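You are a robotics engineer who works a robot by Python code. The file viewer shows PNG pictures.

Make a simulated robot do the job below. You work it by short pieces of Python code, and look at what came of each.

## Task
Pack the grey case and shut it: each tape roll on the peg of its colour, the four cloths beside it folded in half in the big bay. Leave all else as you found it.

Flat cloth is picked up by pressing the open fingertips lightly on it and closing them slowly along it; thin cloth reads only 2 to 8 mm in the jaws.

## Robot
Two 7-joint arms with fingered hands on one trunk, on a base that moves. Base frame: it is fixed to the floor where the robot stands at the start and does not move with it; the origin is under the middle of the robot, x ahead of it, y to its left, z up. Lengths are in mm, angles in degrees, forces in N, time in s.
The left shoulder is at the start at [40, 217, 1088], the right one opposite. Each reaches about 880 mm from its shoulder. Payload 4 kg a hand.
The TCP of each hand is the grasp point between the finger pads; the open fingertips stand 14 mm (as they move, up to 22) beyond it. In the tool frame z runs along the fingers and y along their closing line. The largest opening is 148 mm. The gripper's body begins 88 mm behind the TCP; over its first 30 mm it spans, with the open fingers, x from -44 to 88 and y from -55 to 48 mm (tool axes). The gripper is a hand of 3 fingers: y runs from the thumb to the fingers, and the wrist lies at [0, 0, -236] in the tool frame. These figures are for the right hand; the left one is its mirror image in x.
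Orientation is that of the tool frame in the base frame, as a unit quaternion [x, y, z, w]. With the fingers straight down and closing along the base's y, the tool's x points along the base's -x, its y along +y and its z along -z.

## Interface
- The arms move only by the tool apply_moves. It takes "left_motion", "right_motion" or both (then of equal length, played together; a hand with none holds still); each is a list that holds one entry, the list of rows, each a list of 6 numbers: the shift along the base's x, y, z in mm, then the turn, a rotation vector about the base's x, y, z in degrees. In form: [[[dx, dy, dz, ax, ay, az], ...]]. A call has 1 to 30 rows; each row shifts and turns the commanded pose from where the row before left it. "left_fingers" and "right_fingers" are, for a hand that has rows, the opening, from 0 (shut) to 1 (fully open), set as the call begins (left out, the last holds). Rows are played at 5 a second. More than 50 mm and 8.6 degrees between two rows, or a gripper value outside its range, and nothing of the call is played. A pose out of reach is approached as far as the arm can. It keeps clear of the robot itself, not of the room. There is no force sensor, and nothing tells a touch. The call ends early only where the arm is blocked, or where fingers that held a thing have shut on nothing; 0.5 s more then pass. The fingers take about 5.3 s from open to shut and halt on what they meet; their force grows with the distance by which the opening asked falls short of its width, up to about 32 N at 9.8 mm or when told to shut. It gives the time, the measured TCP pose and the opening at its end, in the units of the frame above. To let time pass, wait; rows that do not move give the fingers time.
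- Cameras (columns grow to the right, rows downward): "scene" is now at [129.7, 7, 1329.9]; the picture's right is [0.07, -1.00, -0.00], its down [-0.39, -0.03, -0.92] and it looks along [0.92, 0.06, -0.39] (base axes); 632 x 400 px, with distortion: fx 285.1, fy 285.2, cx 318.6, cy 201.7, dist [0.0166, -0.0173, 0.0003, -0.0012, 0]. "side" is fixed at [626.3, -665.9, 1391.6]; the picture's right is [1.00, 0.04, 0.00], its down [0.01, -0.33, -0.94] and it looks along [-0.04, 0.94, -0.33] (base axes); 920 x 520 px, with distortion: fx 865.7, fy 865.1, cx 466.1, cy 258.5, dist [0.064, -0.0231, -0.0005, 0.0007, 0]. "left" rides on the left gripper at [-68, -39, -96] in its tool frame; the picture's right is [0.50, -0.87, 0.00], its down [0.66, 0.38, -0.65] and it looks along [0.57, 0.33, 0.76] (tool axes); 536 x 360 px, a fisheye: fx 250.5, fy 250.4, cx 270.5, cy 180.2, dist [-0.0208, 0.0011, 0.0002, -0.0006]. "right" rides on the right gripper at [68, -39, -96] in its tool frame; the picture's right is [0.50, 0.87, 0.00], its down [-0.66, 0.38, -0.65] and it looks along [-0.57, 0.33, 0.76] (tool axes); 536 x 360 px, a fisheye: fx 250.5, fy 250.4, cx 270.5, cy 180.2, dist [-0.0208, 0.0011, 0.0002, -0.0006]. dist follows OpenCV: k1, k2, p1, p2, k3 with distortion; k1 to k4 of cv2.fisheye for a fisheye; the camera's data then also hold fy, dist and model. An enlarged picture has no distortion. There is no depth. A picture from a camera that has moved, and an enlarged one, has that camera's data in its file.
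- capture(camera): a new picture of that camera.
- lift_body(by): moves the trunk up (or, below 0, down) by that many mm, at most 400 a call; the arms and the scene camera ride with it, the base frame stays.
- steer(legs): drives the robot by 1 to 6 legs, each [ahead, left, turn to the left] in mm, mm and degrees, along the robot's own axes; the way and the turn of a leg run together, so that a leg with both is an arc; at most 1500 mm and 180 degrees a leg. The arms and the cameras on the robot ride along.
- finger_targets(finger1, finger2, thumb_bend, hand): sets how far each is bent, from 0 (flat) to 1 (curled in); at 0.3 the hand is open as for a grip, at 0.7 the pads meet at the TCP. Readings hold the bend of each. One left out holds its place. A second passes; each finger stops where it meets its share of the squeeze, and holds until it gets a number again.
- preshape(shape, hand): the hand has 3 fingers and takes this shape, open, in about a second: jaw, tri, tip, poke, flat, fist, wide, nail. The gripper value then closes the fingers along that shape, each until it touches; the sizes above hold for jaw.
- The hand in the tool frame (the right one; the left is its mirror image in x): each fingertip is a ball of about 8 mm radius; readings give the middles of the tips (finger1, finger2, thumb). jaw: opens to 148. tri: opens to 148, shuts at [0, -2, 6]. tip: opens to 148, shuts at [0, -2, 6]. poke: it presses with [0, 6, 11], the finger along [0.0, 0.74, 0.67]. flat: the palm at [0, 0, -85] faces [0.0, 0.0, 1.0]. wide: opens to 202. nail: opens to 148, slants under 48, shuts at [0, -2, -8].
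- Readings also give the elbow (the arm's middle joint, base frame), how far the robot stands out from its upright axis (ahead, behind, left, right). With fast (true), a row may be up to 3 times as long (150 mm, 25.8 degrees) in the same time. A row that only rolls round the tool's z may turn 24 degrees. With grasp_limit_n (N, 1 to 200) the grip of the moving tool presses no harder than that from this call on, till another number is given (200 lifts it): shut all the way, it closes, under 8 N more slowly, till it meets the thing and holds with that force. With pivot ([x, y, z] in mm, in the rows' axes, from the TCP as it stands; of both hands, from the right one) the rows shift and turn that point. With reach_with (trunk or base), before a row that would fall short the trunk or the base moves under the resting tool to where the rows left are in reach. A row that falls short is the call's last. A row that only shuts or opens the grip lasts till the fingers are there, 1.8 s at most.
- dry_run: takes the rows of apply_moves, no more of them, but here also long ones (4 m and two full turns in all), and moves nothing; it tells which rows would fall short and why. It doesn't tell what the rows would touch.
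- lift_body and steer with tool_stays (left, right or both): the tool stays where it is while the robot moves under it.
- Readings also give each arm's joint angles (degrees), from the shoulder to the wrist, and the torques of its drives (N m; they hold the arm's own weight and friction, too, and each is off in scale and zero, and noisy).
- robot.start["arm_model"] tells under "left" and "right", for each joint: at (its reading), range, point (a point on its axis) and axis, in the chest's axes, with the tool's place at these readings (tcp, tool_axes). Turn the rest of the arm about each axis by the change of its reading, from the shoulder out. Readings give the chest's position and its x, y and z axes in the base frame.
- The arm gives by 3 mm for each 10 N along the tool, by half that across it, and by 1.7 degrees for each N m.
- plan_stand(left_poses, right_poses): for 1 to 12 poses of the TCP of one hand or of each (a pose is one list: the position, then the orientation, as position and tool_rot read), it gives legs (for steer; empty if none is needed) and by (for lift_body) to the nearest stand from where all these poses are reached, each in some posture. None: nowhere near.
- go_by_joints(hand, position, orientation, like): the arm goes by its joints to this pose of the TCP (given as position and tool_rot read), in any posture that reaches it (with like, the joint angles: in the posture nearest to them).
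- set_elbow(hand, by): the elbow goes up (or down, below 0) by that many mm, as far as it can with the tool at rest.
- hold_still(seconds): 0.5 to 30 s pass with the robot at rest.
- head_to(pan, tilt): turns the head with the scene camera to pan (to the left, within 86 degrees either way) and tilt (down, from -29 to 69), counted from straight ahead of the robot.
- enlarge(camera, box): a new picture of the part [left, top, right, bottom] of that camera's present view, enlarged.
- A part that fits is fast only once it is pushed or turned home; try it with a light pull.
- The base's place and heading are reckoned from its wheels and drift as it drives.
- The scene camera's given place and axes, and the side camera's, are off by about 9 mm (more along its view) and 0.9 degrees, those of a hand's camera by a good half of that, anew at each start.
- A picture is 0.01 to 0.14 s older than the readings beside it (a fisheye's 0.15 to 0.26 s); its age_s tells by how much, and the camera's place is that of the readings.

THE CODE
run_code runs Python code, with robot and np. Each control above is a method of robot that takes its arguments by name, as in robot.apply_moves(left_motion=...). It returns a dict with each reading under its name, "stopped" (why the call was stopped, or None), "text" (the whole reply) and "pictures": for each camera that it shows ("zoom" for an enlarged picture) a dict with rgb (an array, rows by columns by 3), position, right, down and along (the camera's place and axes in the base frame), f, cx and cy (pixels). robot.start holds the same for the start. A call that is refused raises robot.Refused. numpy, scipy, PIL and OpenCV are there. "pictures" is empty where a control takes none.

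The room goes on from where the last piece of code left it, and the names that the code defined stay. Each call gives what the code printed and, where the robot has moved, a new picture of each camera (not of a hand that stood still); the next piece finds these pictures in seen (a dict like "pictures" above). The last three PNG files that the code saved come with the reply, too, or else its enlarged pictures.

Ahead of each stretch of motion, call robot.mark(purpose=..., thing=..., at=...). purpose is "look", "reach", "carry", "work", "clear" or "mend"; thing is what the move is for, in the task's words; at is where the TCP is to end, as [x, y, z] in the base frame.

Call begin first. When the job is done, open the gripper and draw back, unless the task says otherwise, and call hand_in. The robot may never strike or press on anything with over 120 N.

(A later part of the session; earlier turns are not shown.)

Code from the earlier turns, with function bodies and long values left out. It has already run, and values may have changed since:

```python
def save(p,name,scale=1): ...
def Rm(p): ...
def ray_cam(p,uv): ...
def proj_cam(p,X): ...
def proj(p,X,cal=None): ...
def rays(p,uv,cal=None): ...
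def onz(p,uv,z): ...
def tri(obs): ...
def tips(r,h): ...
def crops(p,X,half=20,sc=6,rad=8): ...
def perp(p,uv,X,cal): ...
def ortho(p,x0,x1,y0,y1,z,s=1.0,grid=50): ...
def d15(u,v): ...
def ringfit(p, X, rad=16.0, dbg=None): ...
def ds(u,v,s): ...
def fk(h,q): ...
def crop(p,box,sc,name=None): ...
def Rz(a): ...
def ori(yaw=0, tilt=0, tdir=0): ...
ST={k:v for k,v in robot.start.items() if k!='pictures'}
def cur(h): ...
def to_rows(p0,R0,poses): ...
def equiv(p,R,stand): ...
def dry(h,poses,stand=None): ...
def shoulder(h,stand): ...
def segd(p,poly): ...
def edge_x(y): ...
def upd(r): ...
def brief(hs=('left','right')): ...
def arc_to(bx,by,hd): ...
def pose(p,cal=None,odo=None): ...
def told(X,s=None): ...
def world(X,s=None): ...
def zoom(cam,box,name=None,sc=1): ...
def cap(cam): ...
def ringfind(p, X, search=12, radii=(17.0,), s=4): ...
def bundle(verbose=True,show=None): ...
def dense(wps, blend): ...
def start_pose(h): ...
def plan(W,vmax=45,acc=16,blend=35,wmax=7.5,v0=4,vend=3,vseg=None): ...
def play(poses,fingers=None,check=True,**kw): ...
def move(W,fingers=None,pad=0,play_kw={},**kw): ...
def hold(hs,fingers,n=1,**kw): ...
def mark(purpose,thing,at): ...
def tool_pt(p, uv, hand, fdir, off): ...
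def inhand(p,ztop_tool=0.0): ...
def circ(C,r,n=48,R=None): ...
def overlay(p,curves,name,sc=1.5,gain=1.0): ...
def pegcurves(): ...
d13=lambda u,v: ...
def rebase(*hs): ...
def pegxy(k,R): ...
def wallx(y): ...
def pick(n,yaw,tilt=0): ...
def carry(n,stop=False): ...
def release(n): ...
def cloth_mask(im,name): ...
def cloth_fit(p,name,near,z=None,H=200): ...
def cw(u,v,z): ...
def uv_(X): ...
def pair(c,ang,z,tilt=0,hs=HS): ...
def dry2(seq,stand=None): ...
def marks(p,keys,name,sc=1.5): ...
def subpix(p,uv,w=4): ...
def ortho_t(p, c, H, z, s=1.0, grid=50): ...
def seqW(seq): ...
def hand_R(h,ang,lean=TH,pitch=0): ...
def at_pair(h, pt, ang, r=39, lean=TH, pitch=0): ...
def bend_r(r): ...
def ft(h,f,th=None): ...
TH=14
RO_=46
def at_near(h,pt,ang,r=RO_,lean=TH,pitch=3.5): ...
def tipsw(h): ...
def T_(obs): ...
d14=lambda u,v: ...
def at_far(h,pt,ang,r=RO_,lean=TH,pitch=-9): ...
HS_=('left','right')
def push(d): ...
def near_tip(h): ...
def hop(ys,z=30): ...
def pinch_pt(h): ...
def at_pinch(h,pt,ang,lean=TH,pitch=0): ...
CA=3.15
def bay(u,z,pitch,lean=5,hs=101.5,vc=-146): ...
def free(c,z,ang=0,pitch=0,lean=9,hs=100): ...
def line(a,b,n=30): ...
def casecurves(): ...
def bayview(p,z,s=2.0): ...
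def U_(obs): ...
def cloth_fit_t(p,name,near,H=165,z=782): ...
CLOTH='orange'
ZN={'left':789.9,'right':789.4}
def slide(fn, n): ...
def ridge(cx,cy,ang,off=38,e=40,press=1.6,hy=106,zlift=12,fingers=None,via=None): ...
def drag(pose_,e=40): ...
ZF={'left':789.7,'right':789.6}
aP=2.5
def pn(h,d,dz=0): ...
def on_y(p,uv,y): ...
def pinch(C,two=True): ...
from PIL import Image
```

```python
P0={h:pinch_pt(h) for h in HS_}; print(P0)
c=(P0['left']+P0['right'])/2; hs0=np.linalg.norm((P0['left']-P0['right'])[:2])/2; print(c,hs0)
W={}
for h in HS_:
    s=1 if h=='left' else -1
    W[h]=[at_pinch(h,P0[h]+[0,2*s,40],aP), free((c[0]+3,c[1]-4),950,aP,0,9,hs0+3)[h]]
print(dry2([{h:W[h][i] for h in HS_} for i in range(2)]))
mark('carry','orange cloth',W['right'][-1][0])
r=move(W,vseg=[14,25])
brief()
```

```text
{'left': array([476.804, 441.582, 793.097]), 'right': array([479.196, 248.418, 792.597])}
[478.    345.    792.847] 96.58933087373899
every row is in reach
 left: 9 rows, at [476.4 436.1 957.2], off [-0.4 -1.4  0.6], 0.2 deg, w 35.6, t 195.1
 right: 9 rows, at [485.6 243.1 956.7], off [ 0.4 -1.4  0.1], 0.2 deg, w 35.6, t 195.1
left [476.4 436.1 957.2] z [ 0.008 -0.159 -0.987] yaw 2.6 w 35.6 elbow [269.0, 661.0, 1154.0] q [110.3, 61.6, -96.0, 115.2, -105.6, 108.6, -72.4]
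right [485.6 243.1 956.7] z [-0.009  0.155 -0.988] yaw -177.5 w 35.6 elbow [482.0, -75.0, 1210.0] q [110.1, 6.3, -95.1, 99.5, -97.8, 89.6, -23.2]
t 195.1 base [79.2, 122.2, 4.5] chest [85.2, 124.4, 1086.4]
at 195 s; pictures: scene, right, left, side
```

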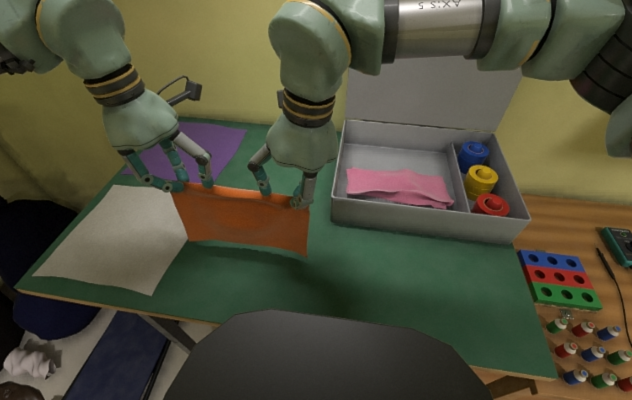

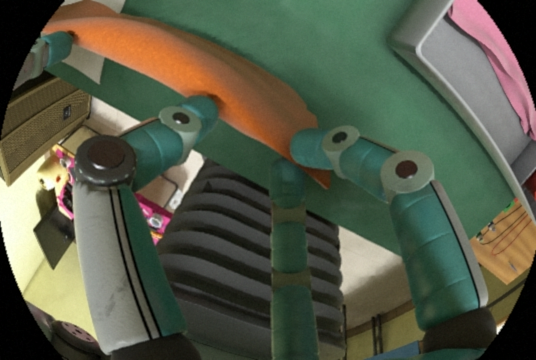

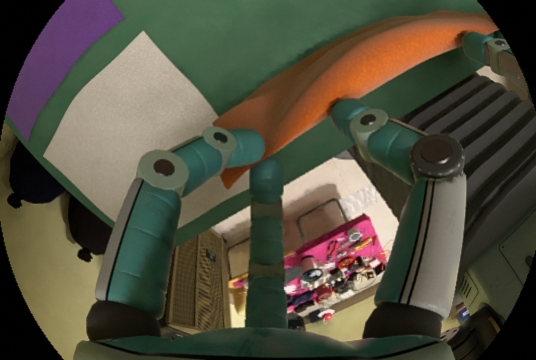

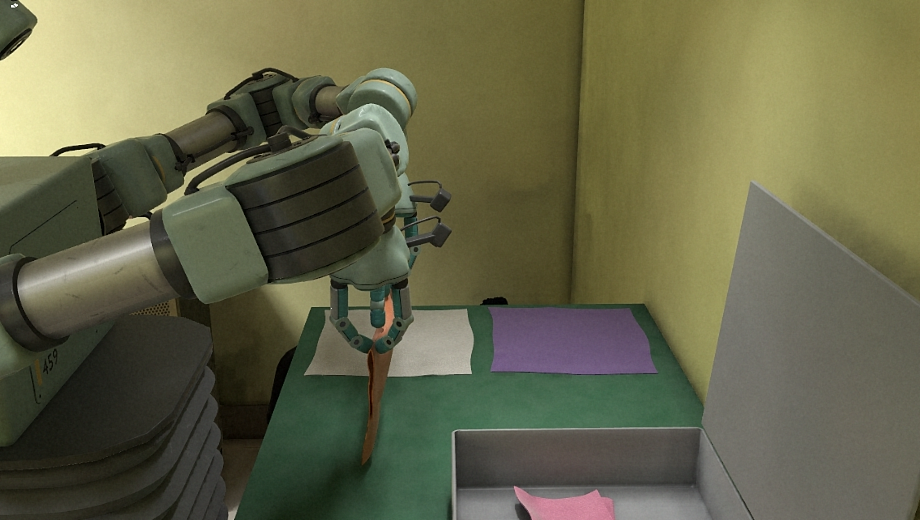

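```python
ps=zoom('side',[310,290,450,480],'/tmp/a.png')
pc=zoom('scene',[150,160,330,274],'/tmp/b.png')
print(ps['rgb'].shape,pc['rgb'].shape)
```

```text
(518, 920, 3) (396, 632, 3)
at 198 s; pictures: a.png, b.png
```

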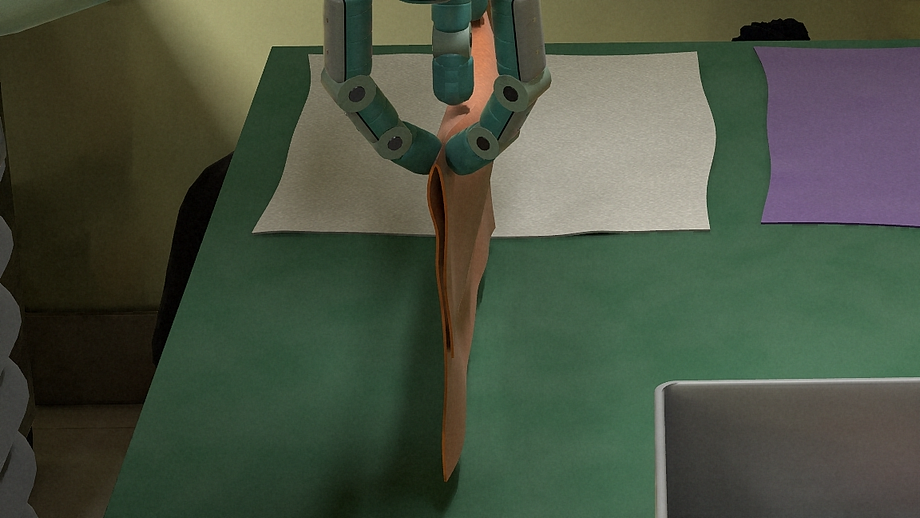

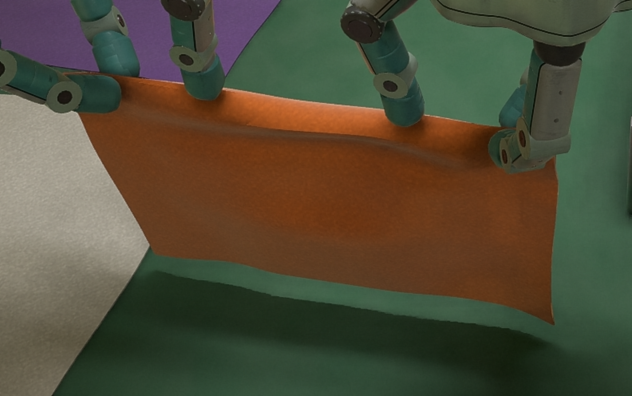

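```python
print(T_([(ps,(446,482)),(pc,(554,324))]), T_([(ps,(437,165)),(pc,(555,158))]))
def ony(p,uv,y):
    o,d=rays(p,uv); d=d[0]; yy=world([480,y,0])[1]; return told(o+d*(yy-o[1])/d[1])
for q in [(446,482),(452,357),(437,165)]: print(q,ony(ps,q,218).round(1))
for q in [(494,230),(487,270)]: print(q,ony(ps,q,462).round(1))
def onx(p,uv,x):
    o,d=rays(p,uv); d=d[0]; xx=world([x,340,0])[0]; return told(o+d*(xx-o[0])/d[0])
for q in [(554,324),(480,303),(360,283),(240,262),(151,254),(80,113)]: print(q,onx(pc,q,480).round(1))
pl=cap('left'); pr=cap('right'); save(pl,'/tmp/a.png',2); save(pr,'/tmp/b.png',2)
p2=zoom('side',[350,335,410,470],'/tmp/c.png',1.5)
```

```text
(array([484.7, 223.5, 795.9]), array([2.1, 2.1])) (array([483.9, 220.7, 948.3]), array([6.1, 6.1]))
(446, 482) [487.2 217.9 801.3]
(452, 357) [491.9 217.8 863.8]
(437, 165) [488.6 217.8 954.7]
(494, 230) [483.8 461.9 797.4]
(487, 270) [479.3 462.  773.2]
(554, 324) [477.9 221.1 803.7]
(480, 303) [478.6 264.  809.9]
(360, 283) [479.9 336.9 805.1]
(240, 262) [481.3 413.2 801.1]
(151, 254) [482.4 475.4 789.1]
(80, 113) [482.3 471.  915.1]
at 198 s; pictures: a.png, b.png, c.png
```

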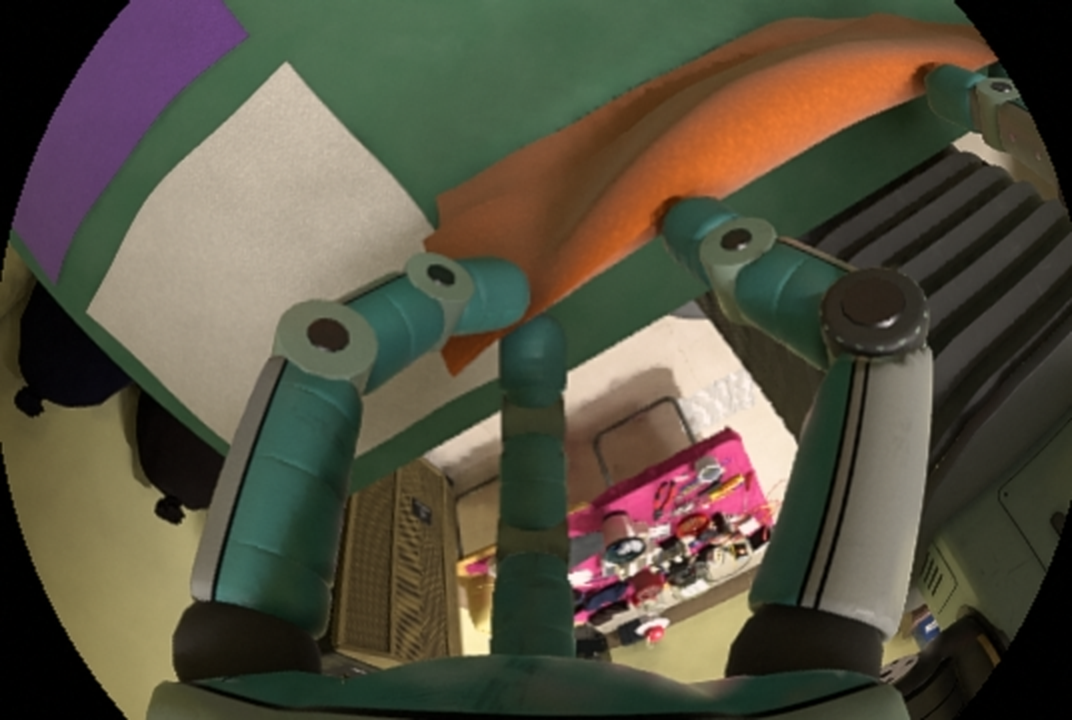

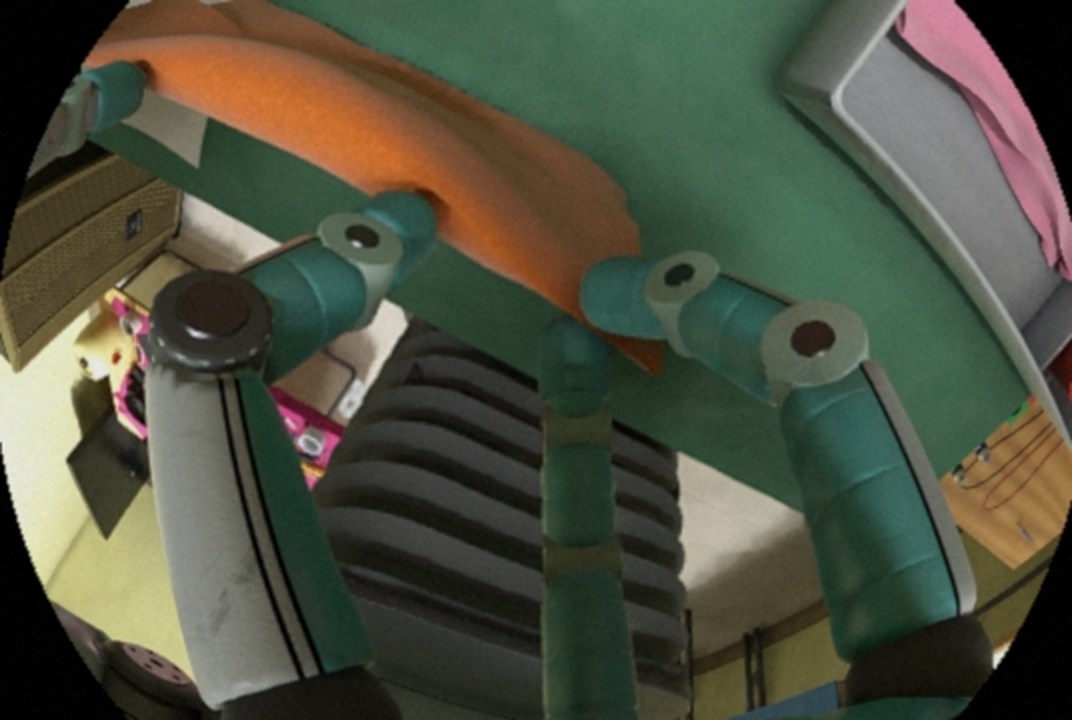

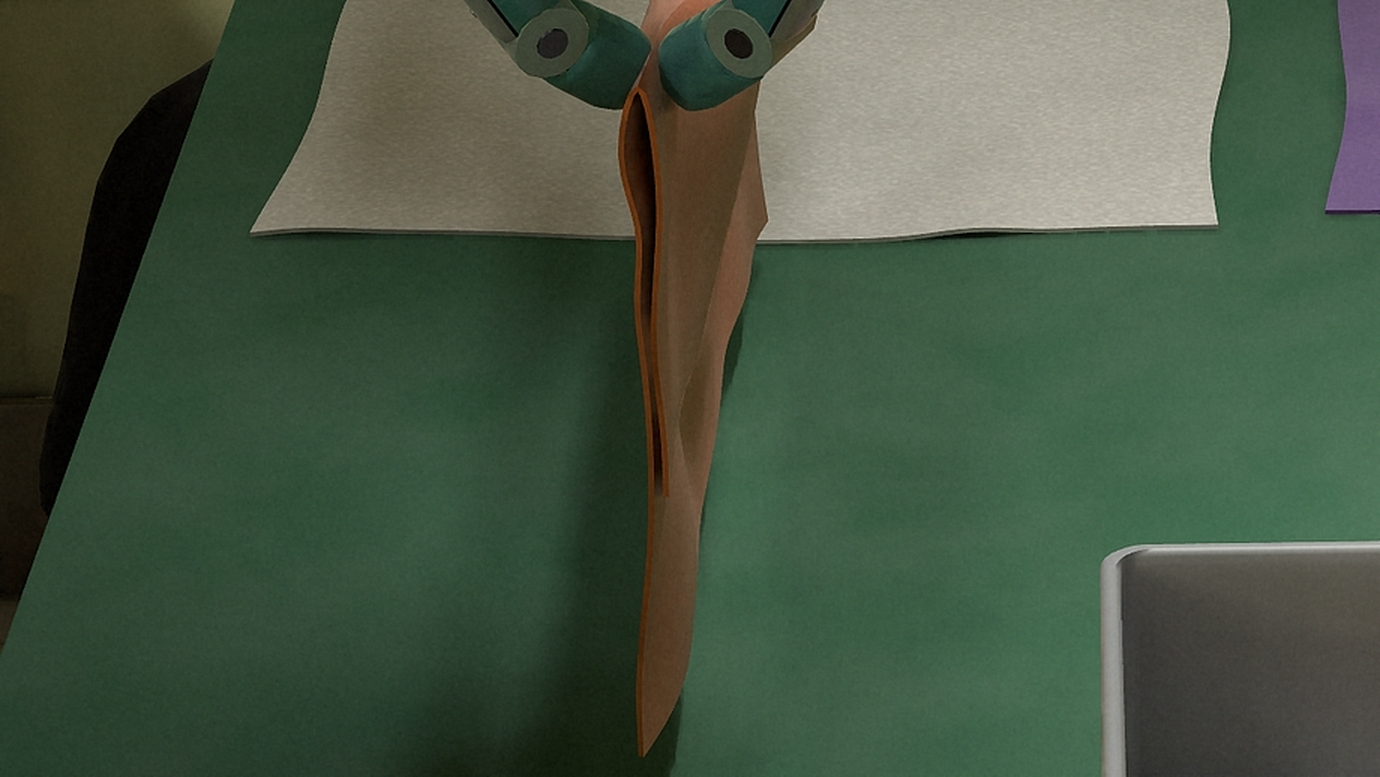

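```python
vc=-148
def B(u,z,p,lean=5,hs=101): return bay(u,z,p,lean,hs,vc)
seq=[free((497,305),1028,3,3,8,100),B(140,1032,19),B(210,1012,26),B(248,950,28),B(216,924,27),B(170,880,25),B(125,836,23),B(103,818,21),B(93,812,20)]
print(dry2(seq))
# reach for the later drag
def dragpose(u,z,pitch=40,lean=10,r=65,hs=92,vc=-146):
    return {h:at_near(h,cw(u,vc+(hs if h=='left' else -hs),z),CA,r,lean,pitch) for h in HS_}
print(dry2(seq+[dragpose(150,830),dragpose(155,797),dragpose(230,795)]))
pc=zoom('scene',[320,110,540,248],'/tmp/a.png',2)
save(bayview(pc,790),'/tmp/b.png',1.5)
```

```text
every row is in reach
every row is in reach
at 198 s; pictures: scene, side, a.png, b.png
```

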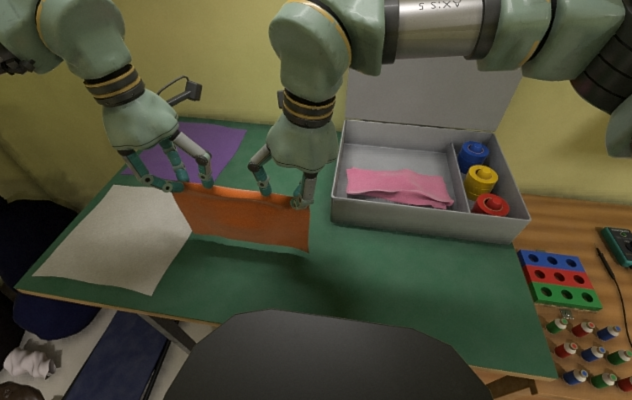

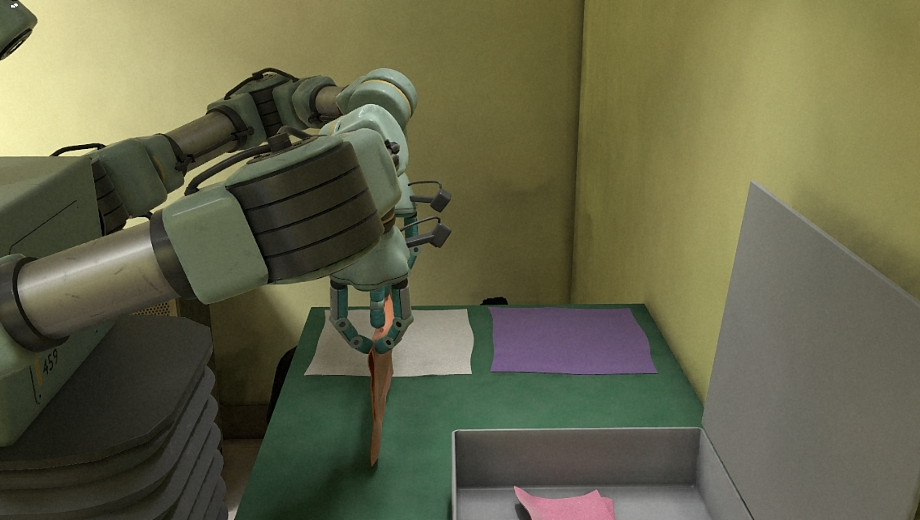

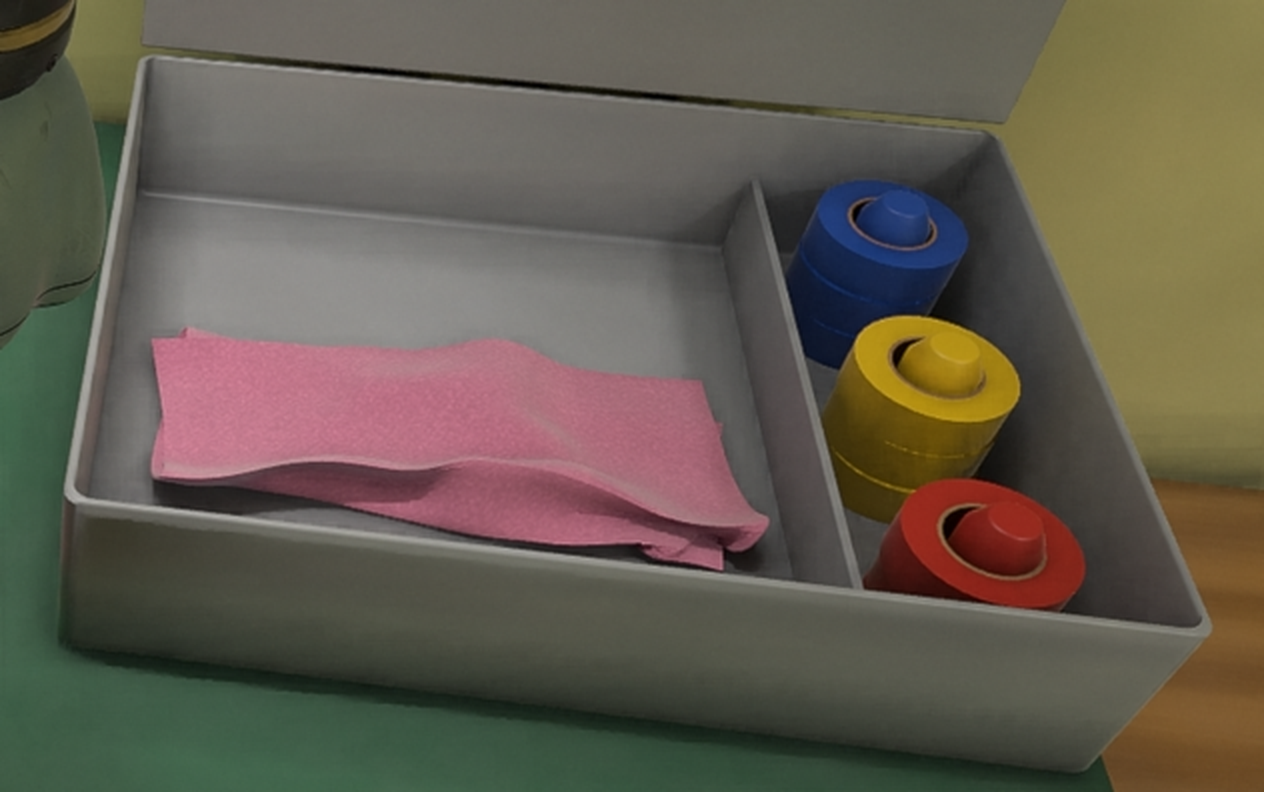

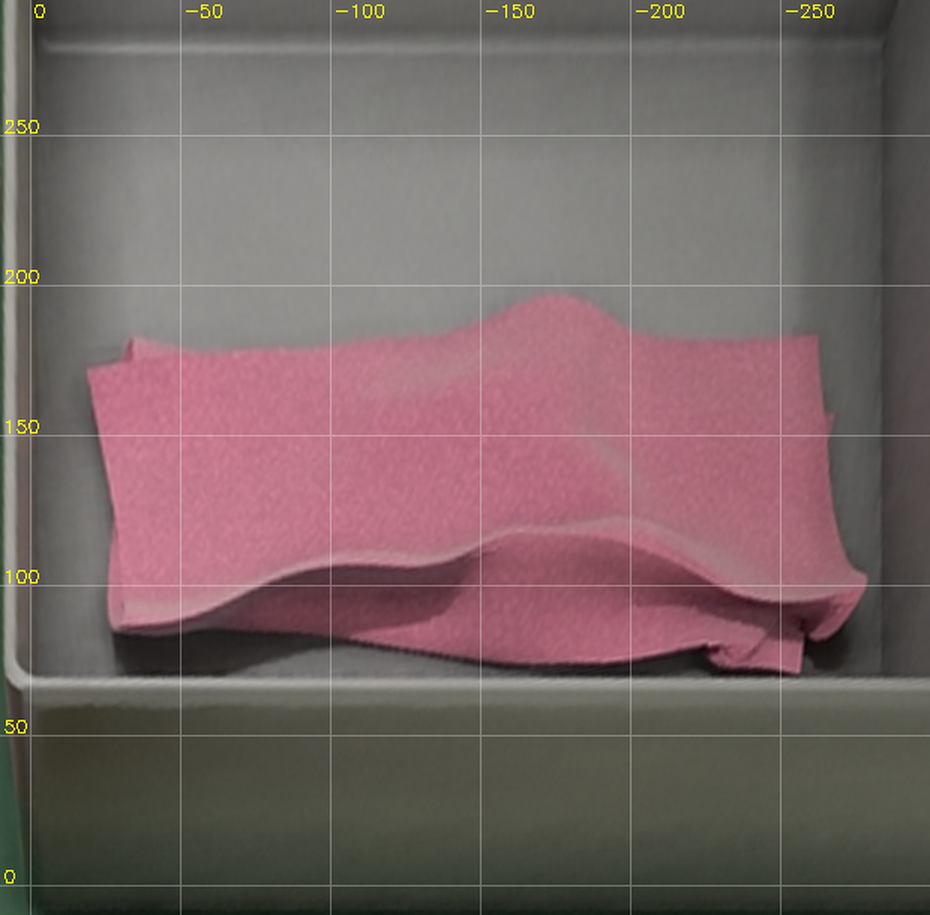

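```python
brief()
seq=[free((497,305),1028,3,3,8,100),B(140,1032,19),B(210,1012,26),B(250,950,28)]
mark('carry','orange cloth',seq[-1]['right'][0])
r=move(seqW(seq),vmax=36,acc=9,vseg=[30,36,24,16])
```

```text
left [476.4 436.1 957.2] z [ 0.008 -0.159 -0.987] yaw 2.6 w 35.6 elbow [269.0, 661.0, 1154.0] q [110.3, 61.6, -96.0, 115.2, -105.6, 108.6, -72.4]
right [485.6 243.1 956.7] z [-0.009  0.155 -0.988] yaw -177.5 w 35.6 elbow [482.0, -75.0, 1210.0] q [110.1, 6.3, -95.1, 99.5, -97.8, 89.6, -23.2]
t 195.1 base [79.2, 122.2, 4.5] chest [85.2, 124.4, 1086.4]
 left: 22 rows, at [832.4 155.4 955.7], off [ 2.5 -4.   0.1], 0.3 deg, w 35.6, t 204.2
 right: 22 rows, at [841.1 -37.7 955.4], off [ 0.5 -2.3 -0.2], 0.1 deg, w 35.6, t 204.2
at 204 s; pictures: scene, right, left, side
```

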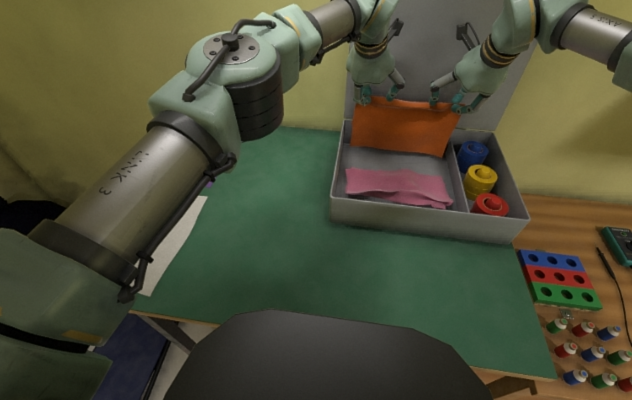

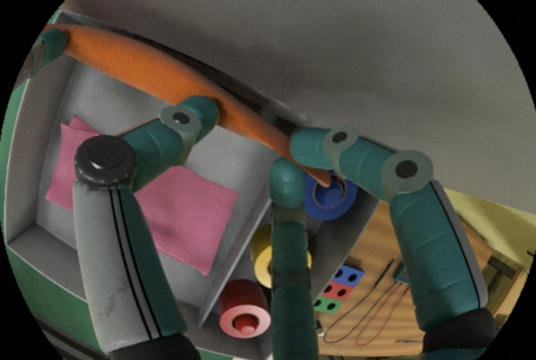

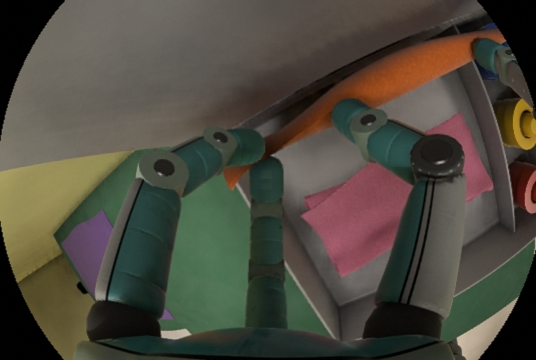

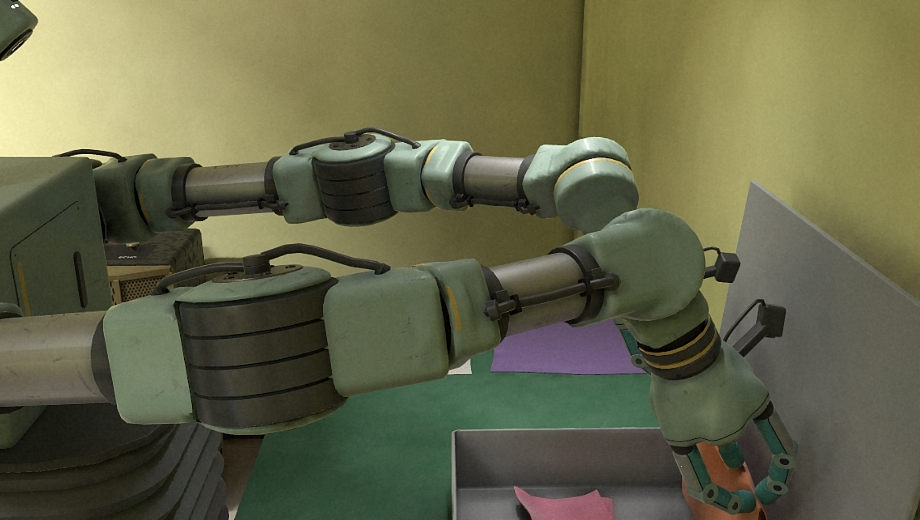

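```python
rebase(*HS_)
print({h:uv_(pinch_pt(h)).round(1) for h in HS_})
pc=zoom('scene',[320,80,540,218],'/tmp/a.png',2)
ps=zoom('side',[660,400,860,520],'/tmp/b.png',1)
```

```text
{'left': array([252.2, -51.1, 950.1]), 'right': array([ 250.3, -251.3,  949.8])}
at 205 s; pictures: a.png, b.png
```

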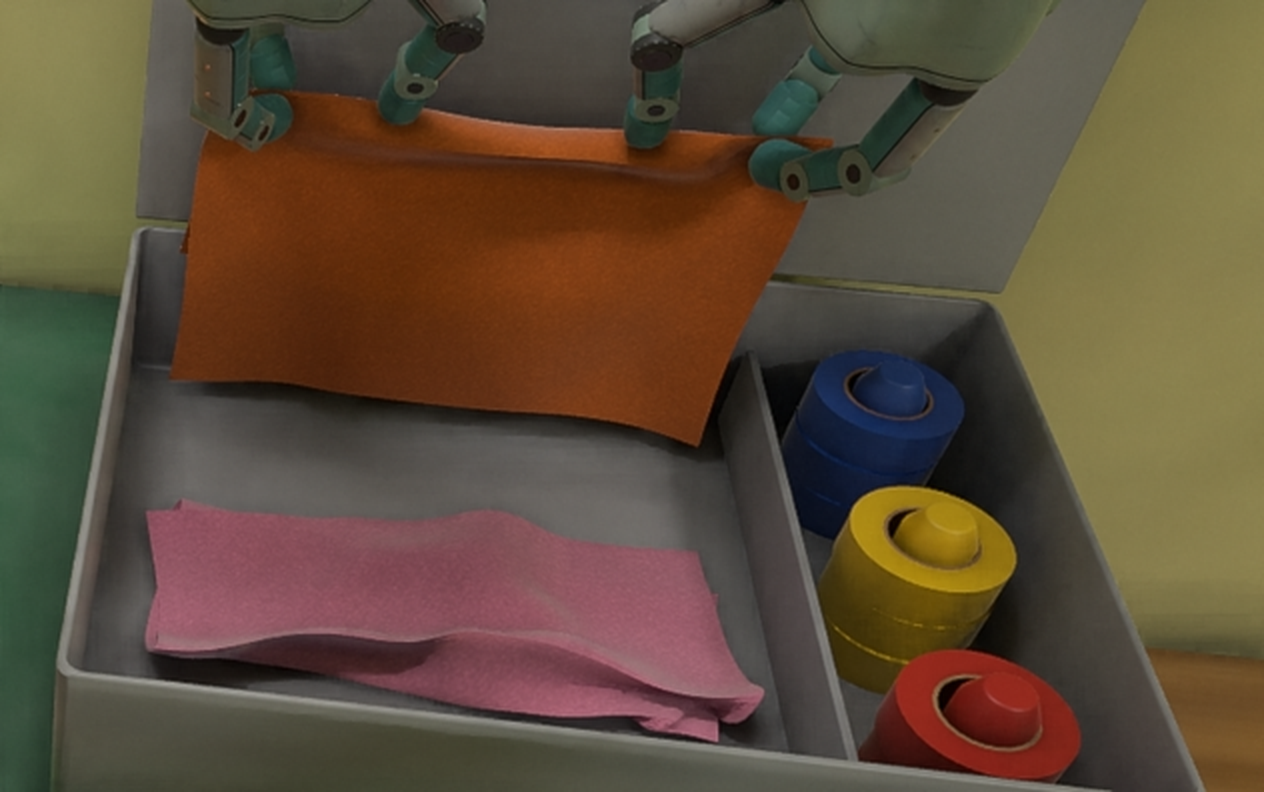

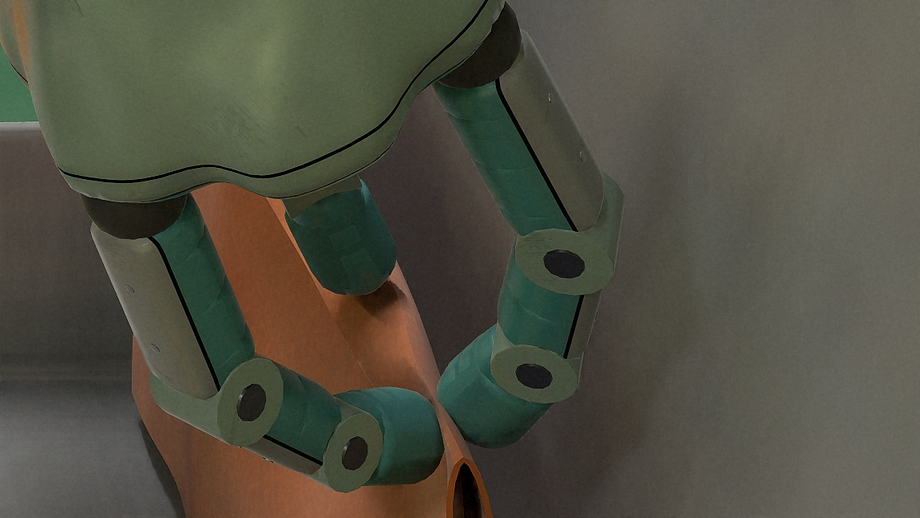

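```python
vc=-147
seq=[B(243,936,28),B(212,914,27),B(170,878,25),B(128,838,23),B(106,819,21),B(96,812,20)]
mark('carry','orange cloth',seq[-1]['right'][0])
r=move(seqW(seq),vmax=16,acc=6,blend=12)
```

```text
left: 15 rows, at [674.  154.7 819. ], off [-2.9  2.7  1.1], 0.2 deg, w 35.5, t 209.4
 right: 15 rows, at [686.9 -42.  818. ], off [-0.7  0.8  0.1], 0.1 deg, w 35.6, t 209.4
at 209 s; pictures: scene, right, left, side
```

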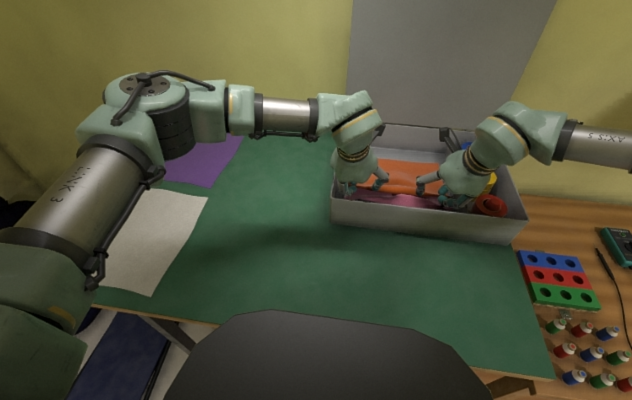

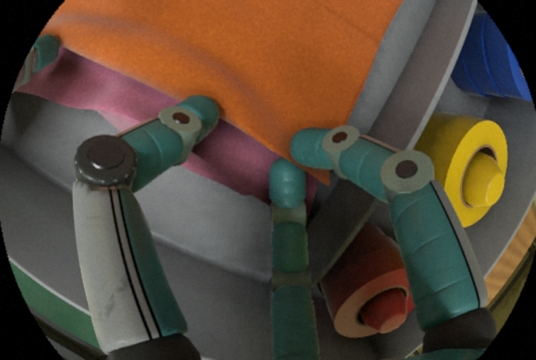

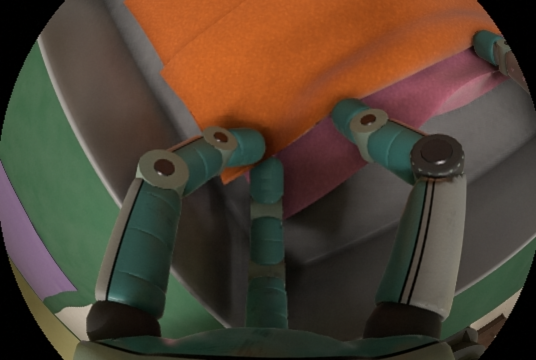

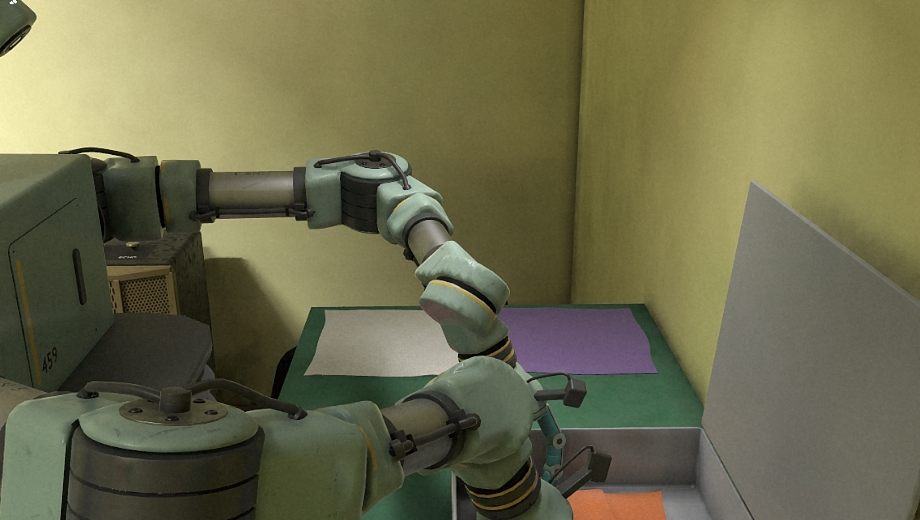

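```python
rebase(*HS_)
print({h:uv_(pinch_pt(h)).round(1) for h in HS_}); brief()
pc=zoom('scene',[330,130,490,230],'/tmp/a.png',2)
pl=cap('left'); pr=cap('right')
A=np.hstack([bayview(pl,792),bayview(pr,792),bayview(pc,789)]); save(A,'/tmp/b.png',1.0)
ps=zoom('side',[560,450,700,520],'/tmp/c.png',1)
```

```text
{'left': array([ 93.2, -43.1, 813.1]), 'right': array([  95.3, -247.1,  812.1])}
left [674.  154.7 819. ] z [ 0.346 -0.068 -0.936] yaw 1.3 w 35.5 elbow [463.0, 417.0, 1088.0] q [90.5, 12.3, -99.7, 86.1, -131.6, 83.1, -37.6]
right [686.9 -42.  818. ] z [ 0.337  0.107 -0.936] yaw -175.1 w 35.6 elbow [446.0, -286.0, 1117.0] q [97.2, 40.9, -110.1, 98.9, -122.9, 70.1, -45.9]
t 209.4 base [79.2, 122.2, 4.5] chest [86.4, 121.5, 1089.8]
at 209 s; pictures: a.png, b.png, c.png
```

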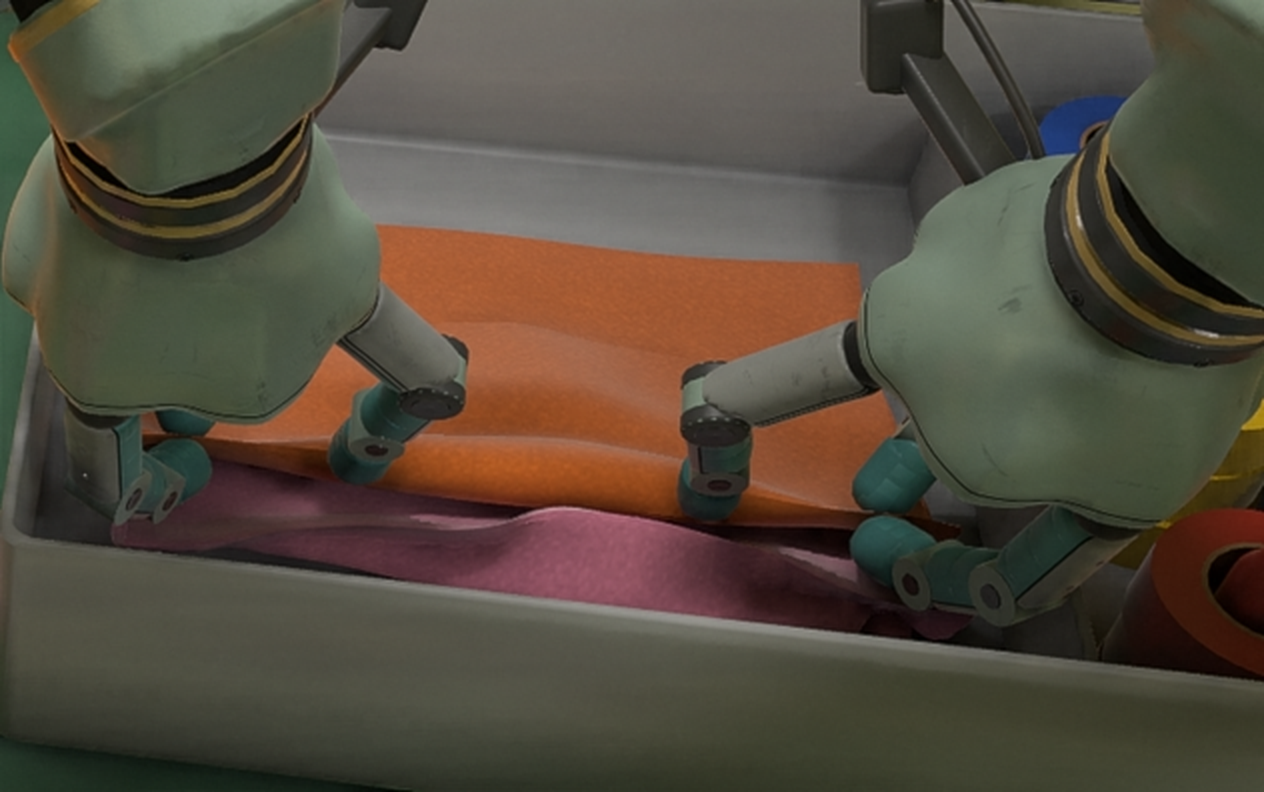

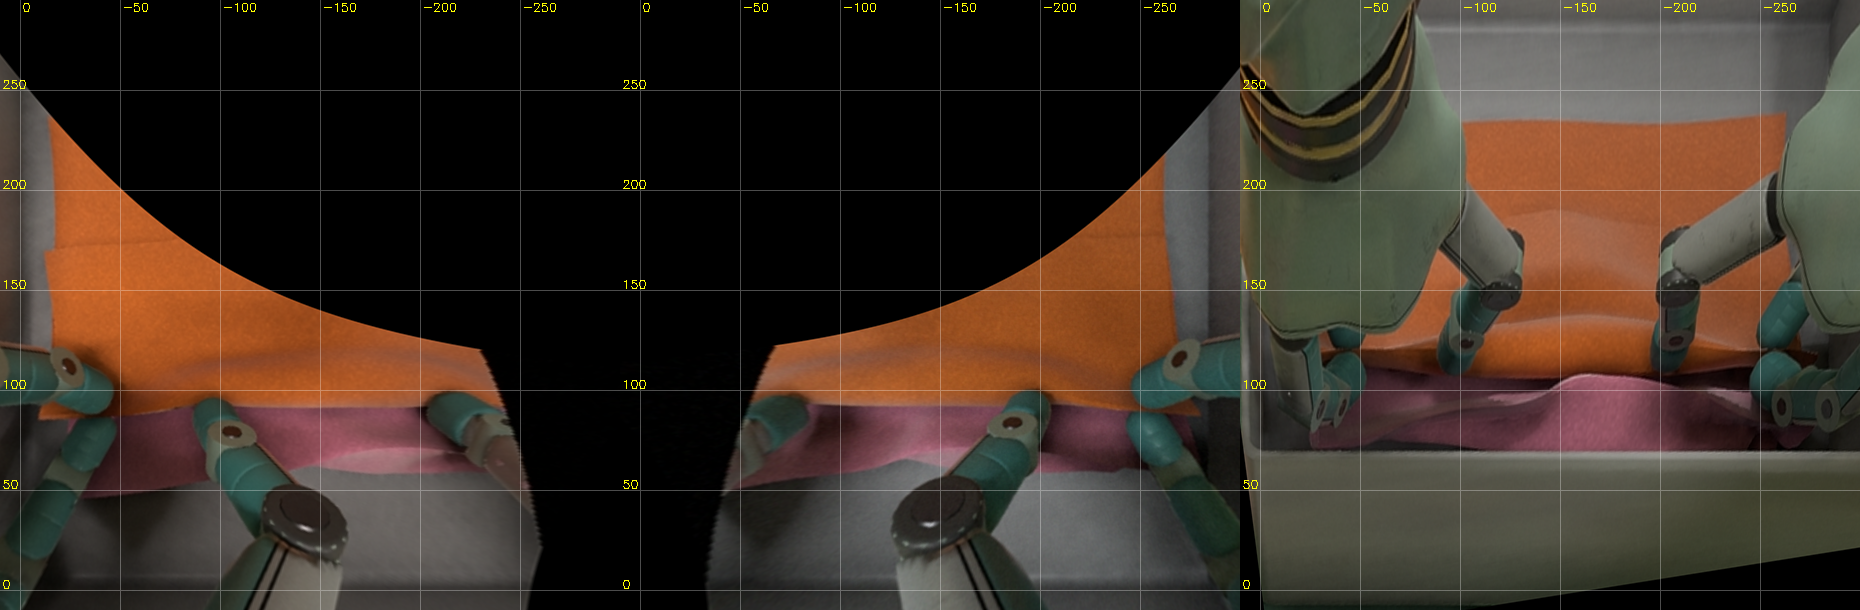

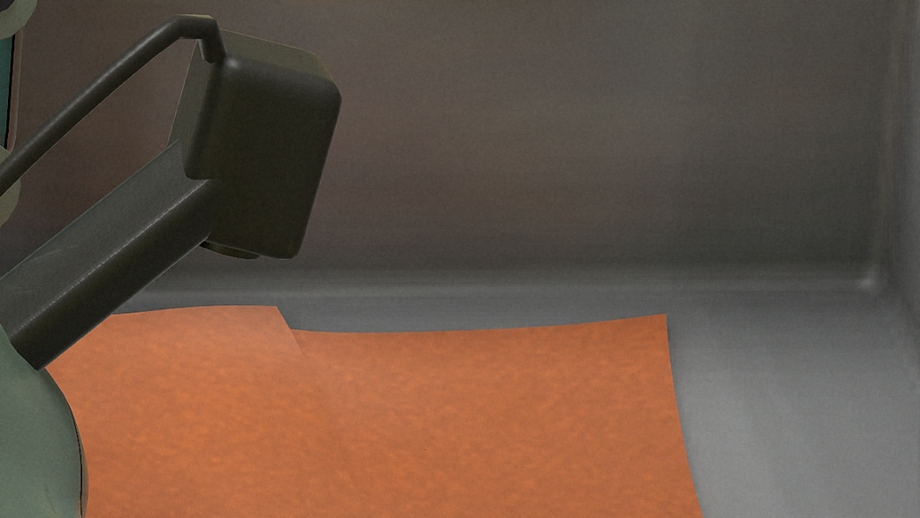

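```python
for q,z in [((667,314),786),((276,307),792)]: print(uv_(told(onz(ps,q,z))).round(1))
VD={'left':-46,'right':-242}
def dpose(U,z,pitch,lean=7,r=46):
    zz=z if isinstance(z,dict) else {h:z for h in HS_}
    return {h:at_near(h,cw(U[h],VD[h],zz[h]),CA,r,lean,pitch) for h in HS_}
U0={'left':157,'right':161}; U1={'left':231,'right':225}
s0={h:start_pose(h) for h in HS_}
inw=lambda h,d:Rz(CA).apply([0,-d if h=='left' else d,0])
s1={h:(s0[h][0]+inw(h,5)+Rz(CA).apply([-3,0,1]),s0[h][1]) for h in HS_}
s2={h:(s0[h][0]+inw(h,14)+Rz(CA).apply([0,0,34]),s0[h][1]) for h in HS_}
s3=dpose({h:U0[h]-15 for h in HS_},836,24); s4=dpose(U0,808,25)
print(dry2([s1,s2,s3,s4,dpose(U0,796,25),dpose(U1,793,33)]))
print(dry2([s1,s2,s3,s4,dpose(U0,796,25),dpose(U1,793,29)]))
for s in (s2,s3,s4): print({h:uv_(s[h][0]).round(0) for h in HS_})
```

```text
[244.1  -8.5 786. ]
[173.2 -12.8 792. ]
every row is in reach
left hand would fall short: row 6 (row 6: the arm is stretched; short by 8.0 mm and 0.0 degrees; no clear posture reaches the last pose from here; it does with the base 100.0 mm ahead and 0.0 to the left; it does with the tool turned by [0.0, -30.0, 3.0] degrees about the base axes; with reach_with the robot looks for a place fr
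{'left': array([ 91., -61., 853.]), 'right': array([  93., -230.,  852.])}
{'left': array([175., -68., 860.]), 'right': array([ 179., -220.,  860.])}
{'left': array([189., -68., 833.]), 'right': array([ 193., -220.,  833.])}
at 209 s; pictures: scene, side
```

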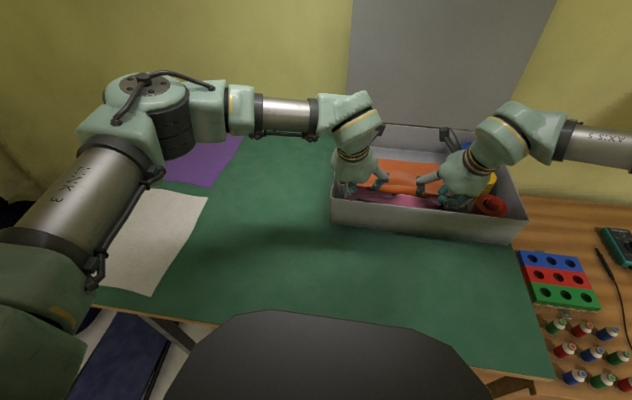

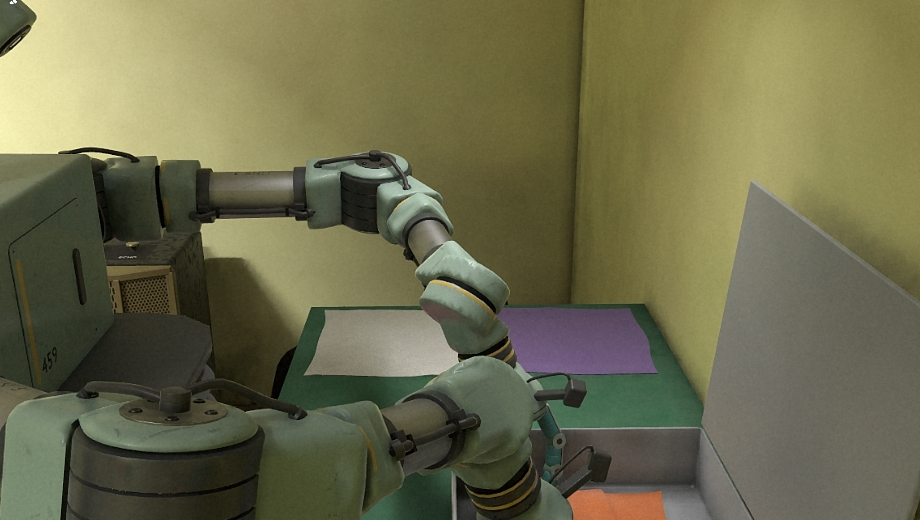

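```python
VD={'left':-50,'right':-232}
def dpose(U,z,pitch,lean=6,r=22):
    zz=z if isinstance(z,dict) else {h:z for h in HS_}
    return {h:at_near(h,cw(U[h],VD[h],zz[h]),CA,r,lean,pitch) for h in HS_}
U0={'left':158,'right':162}; U1={'left':229,'right':225}
s1={h:(s0[h][0]+Rz(CA).apply([-8,0,2]),s0[h][1]) for h in HS_}
s2={h:(s0[h][0]+inw(h,6)+Rz(CA).apply([-8,0,30]),s0[h][1]) for h in HS_}
s3=dpose({h:U0[h]-18 for h in HS_},834,21); s4=dpose(U0,808,22)
print(dry2([s1,s2,s3,s4,dpose(U0,796,22),dpose(U1,793,29)]))
mark('clear','orange cloth',s2['right'][0])
L=plan(seqW([s1,s2]),vmax=12,acc=5,blend=5)
L={h:[s0[h]]*3+L[h] for h in HS_}
r=play(L,{'left':28,'right':28})
print(ST['left_fingertips'],ST['right_fingertips'])
```

```text
every row is in reach
 left: 8 rows, at [666.  148.3 848.2], off [-0.3  0.  -0.8], 0.1 deg, w 28.4, t 212.3
 right: 8 rows, at [678.5 -36.5 847.7], off [-0.1 -0.1 -0.3], 0.1 deg, w 28.3, t 212.3
[[-18.5, 10.6, 6.1], [19.8, 11.0, 5.5], [-0.4, -21.7, 6.2]] [[17.4, 10.6, 5.8], [-17.4, 10.7, 5.4], [0.2, -22.5, 6.8]]
at 212 s; pictures: scene, right, left, side
```

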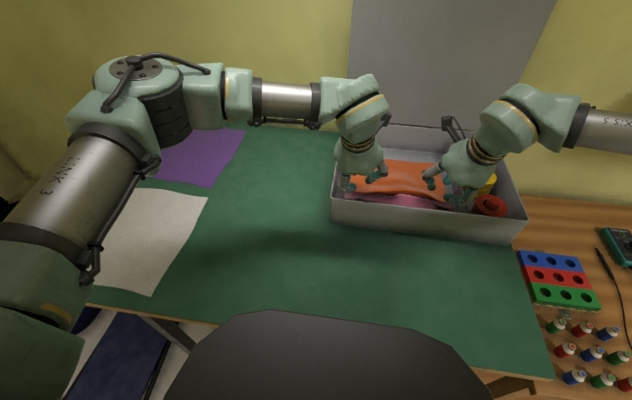

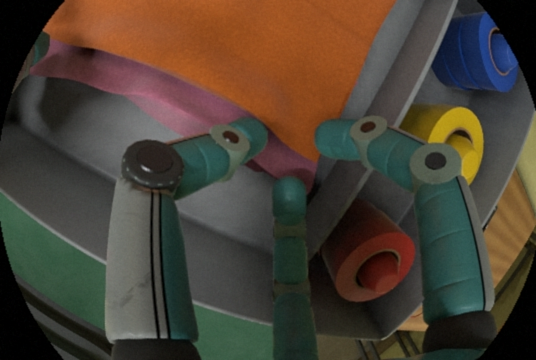

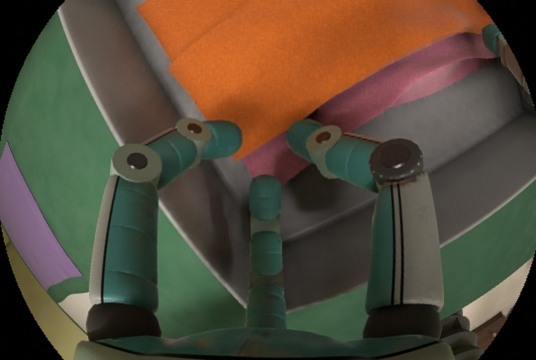

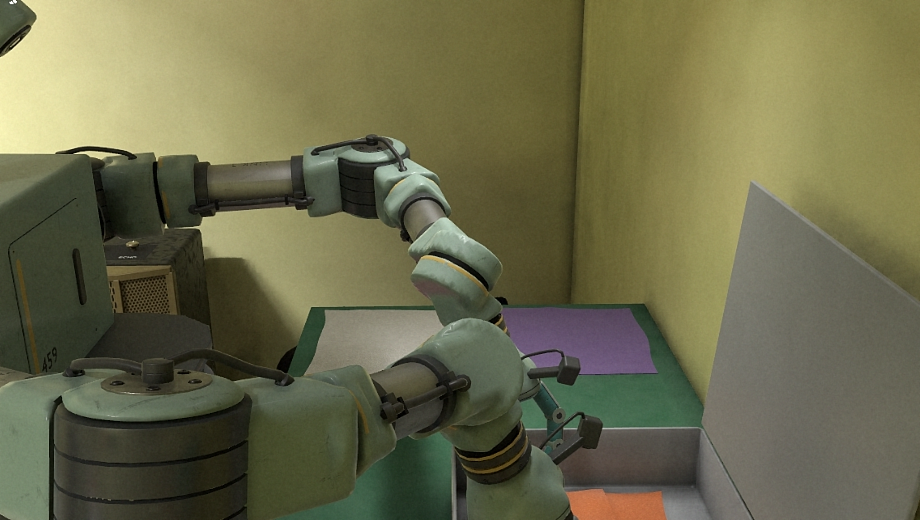

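```python
pl=cap('left'); pr=cap('right'); pc=zoom('scene',[330,130,490,230])
A0=np.hstack([bayview(pl,791),bayview(pr,791),bayview(pc,789)]); save(A0,'/tmp/a.png',1.0)
s5=dpose(U0,801,22)
mark('reach','orange cloth',s5['right'][0])
r=move(seqW([s3,s4,s5]),vseg=[30,16,6],blend=[14,0])
def neartip(h): return uv_(tipsw(h)[1])
print({h:neartip(h).round(1) for h in HS_})
```

```text
left: 7 rows, at [757.1 145.5 814.2], off [ 0.5  0.  -0.5], 0.3 deg, w 28.4, t 214.2
 right: 7 rows, at [770.1 -15.5 814.6], off [ 0.7 -0.1 -0.1], 0.2 deg, w 28.3, t 214.2
{'left': array([157.6, -50. , 800.7]), 'right': array([ 164. , -231.9,  802.1])}
at 214 s; pictures: scene, right, left, side, a.png
```

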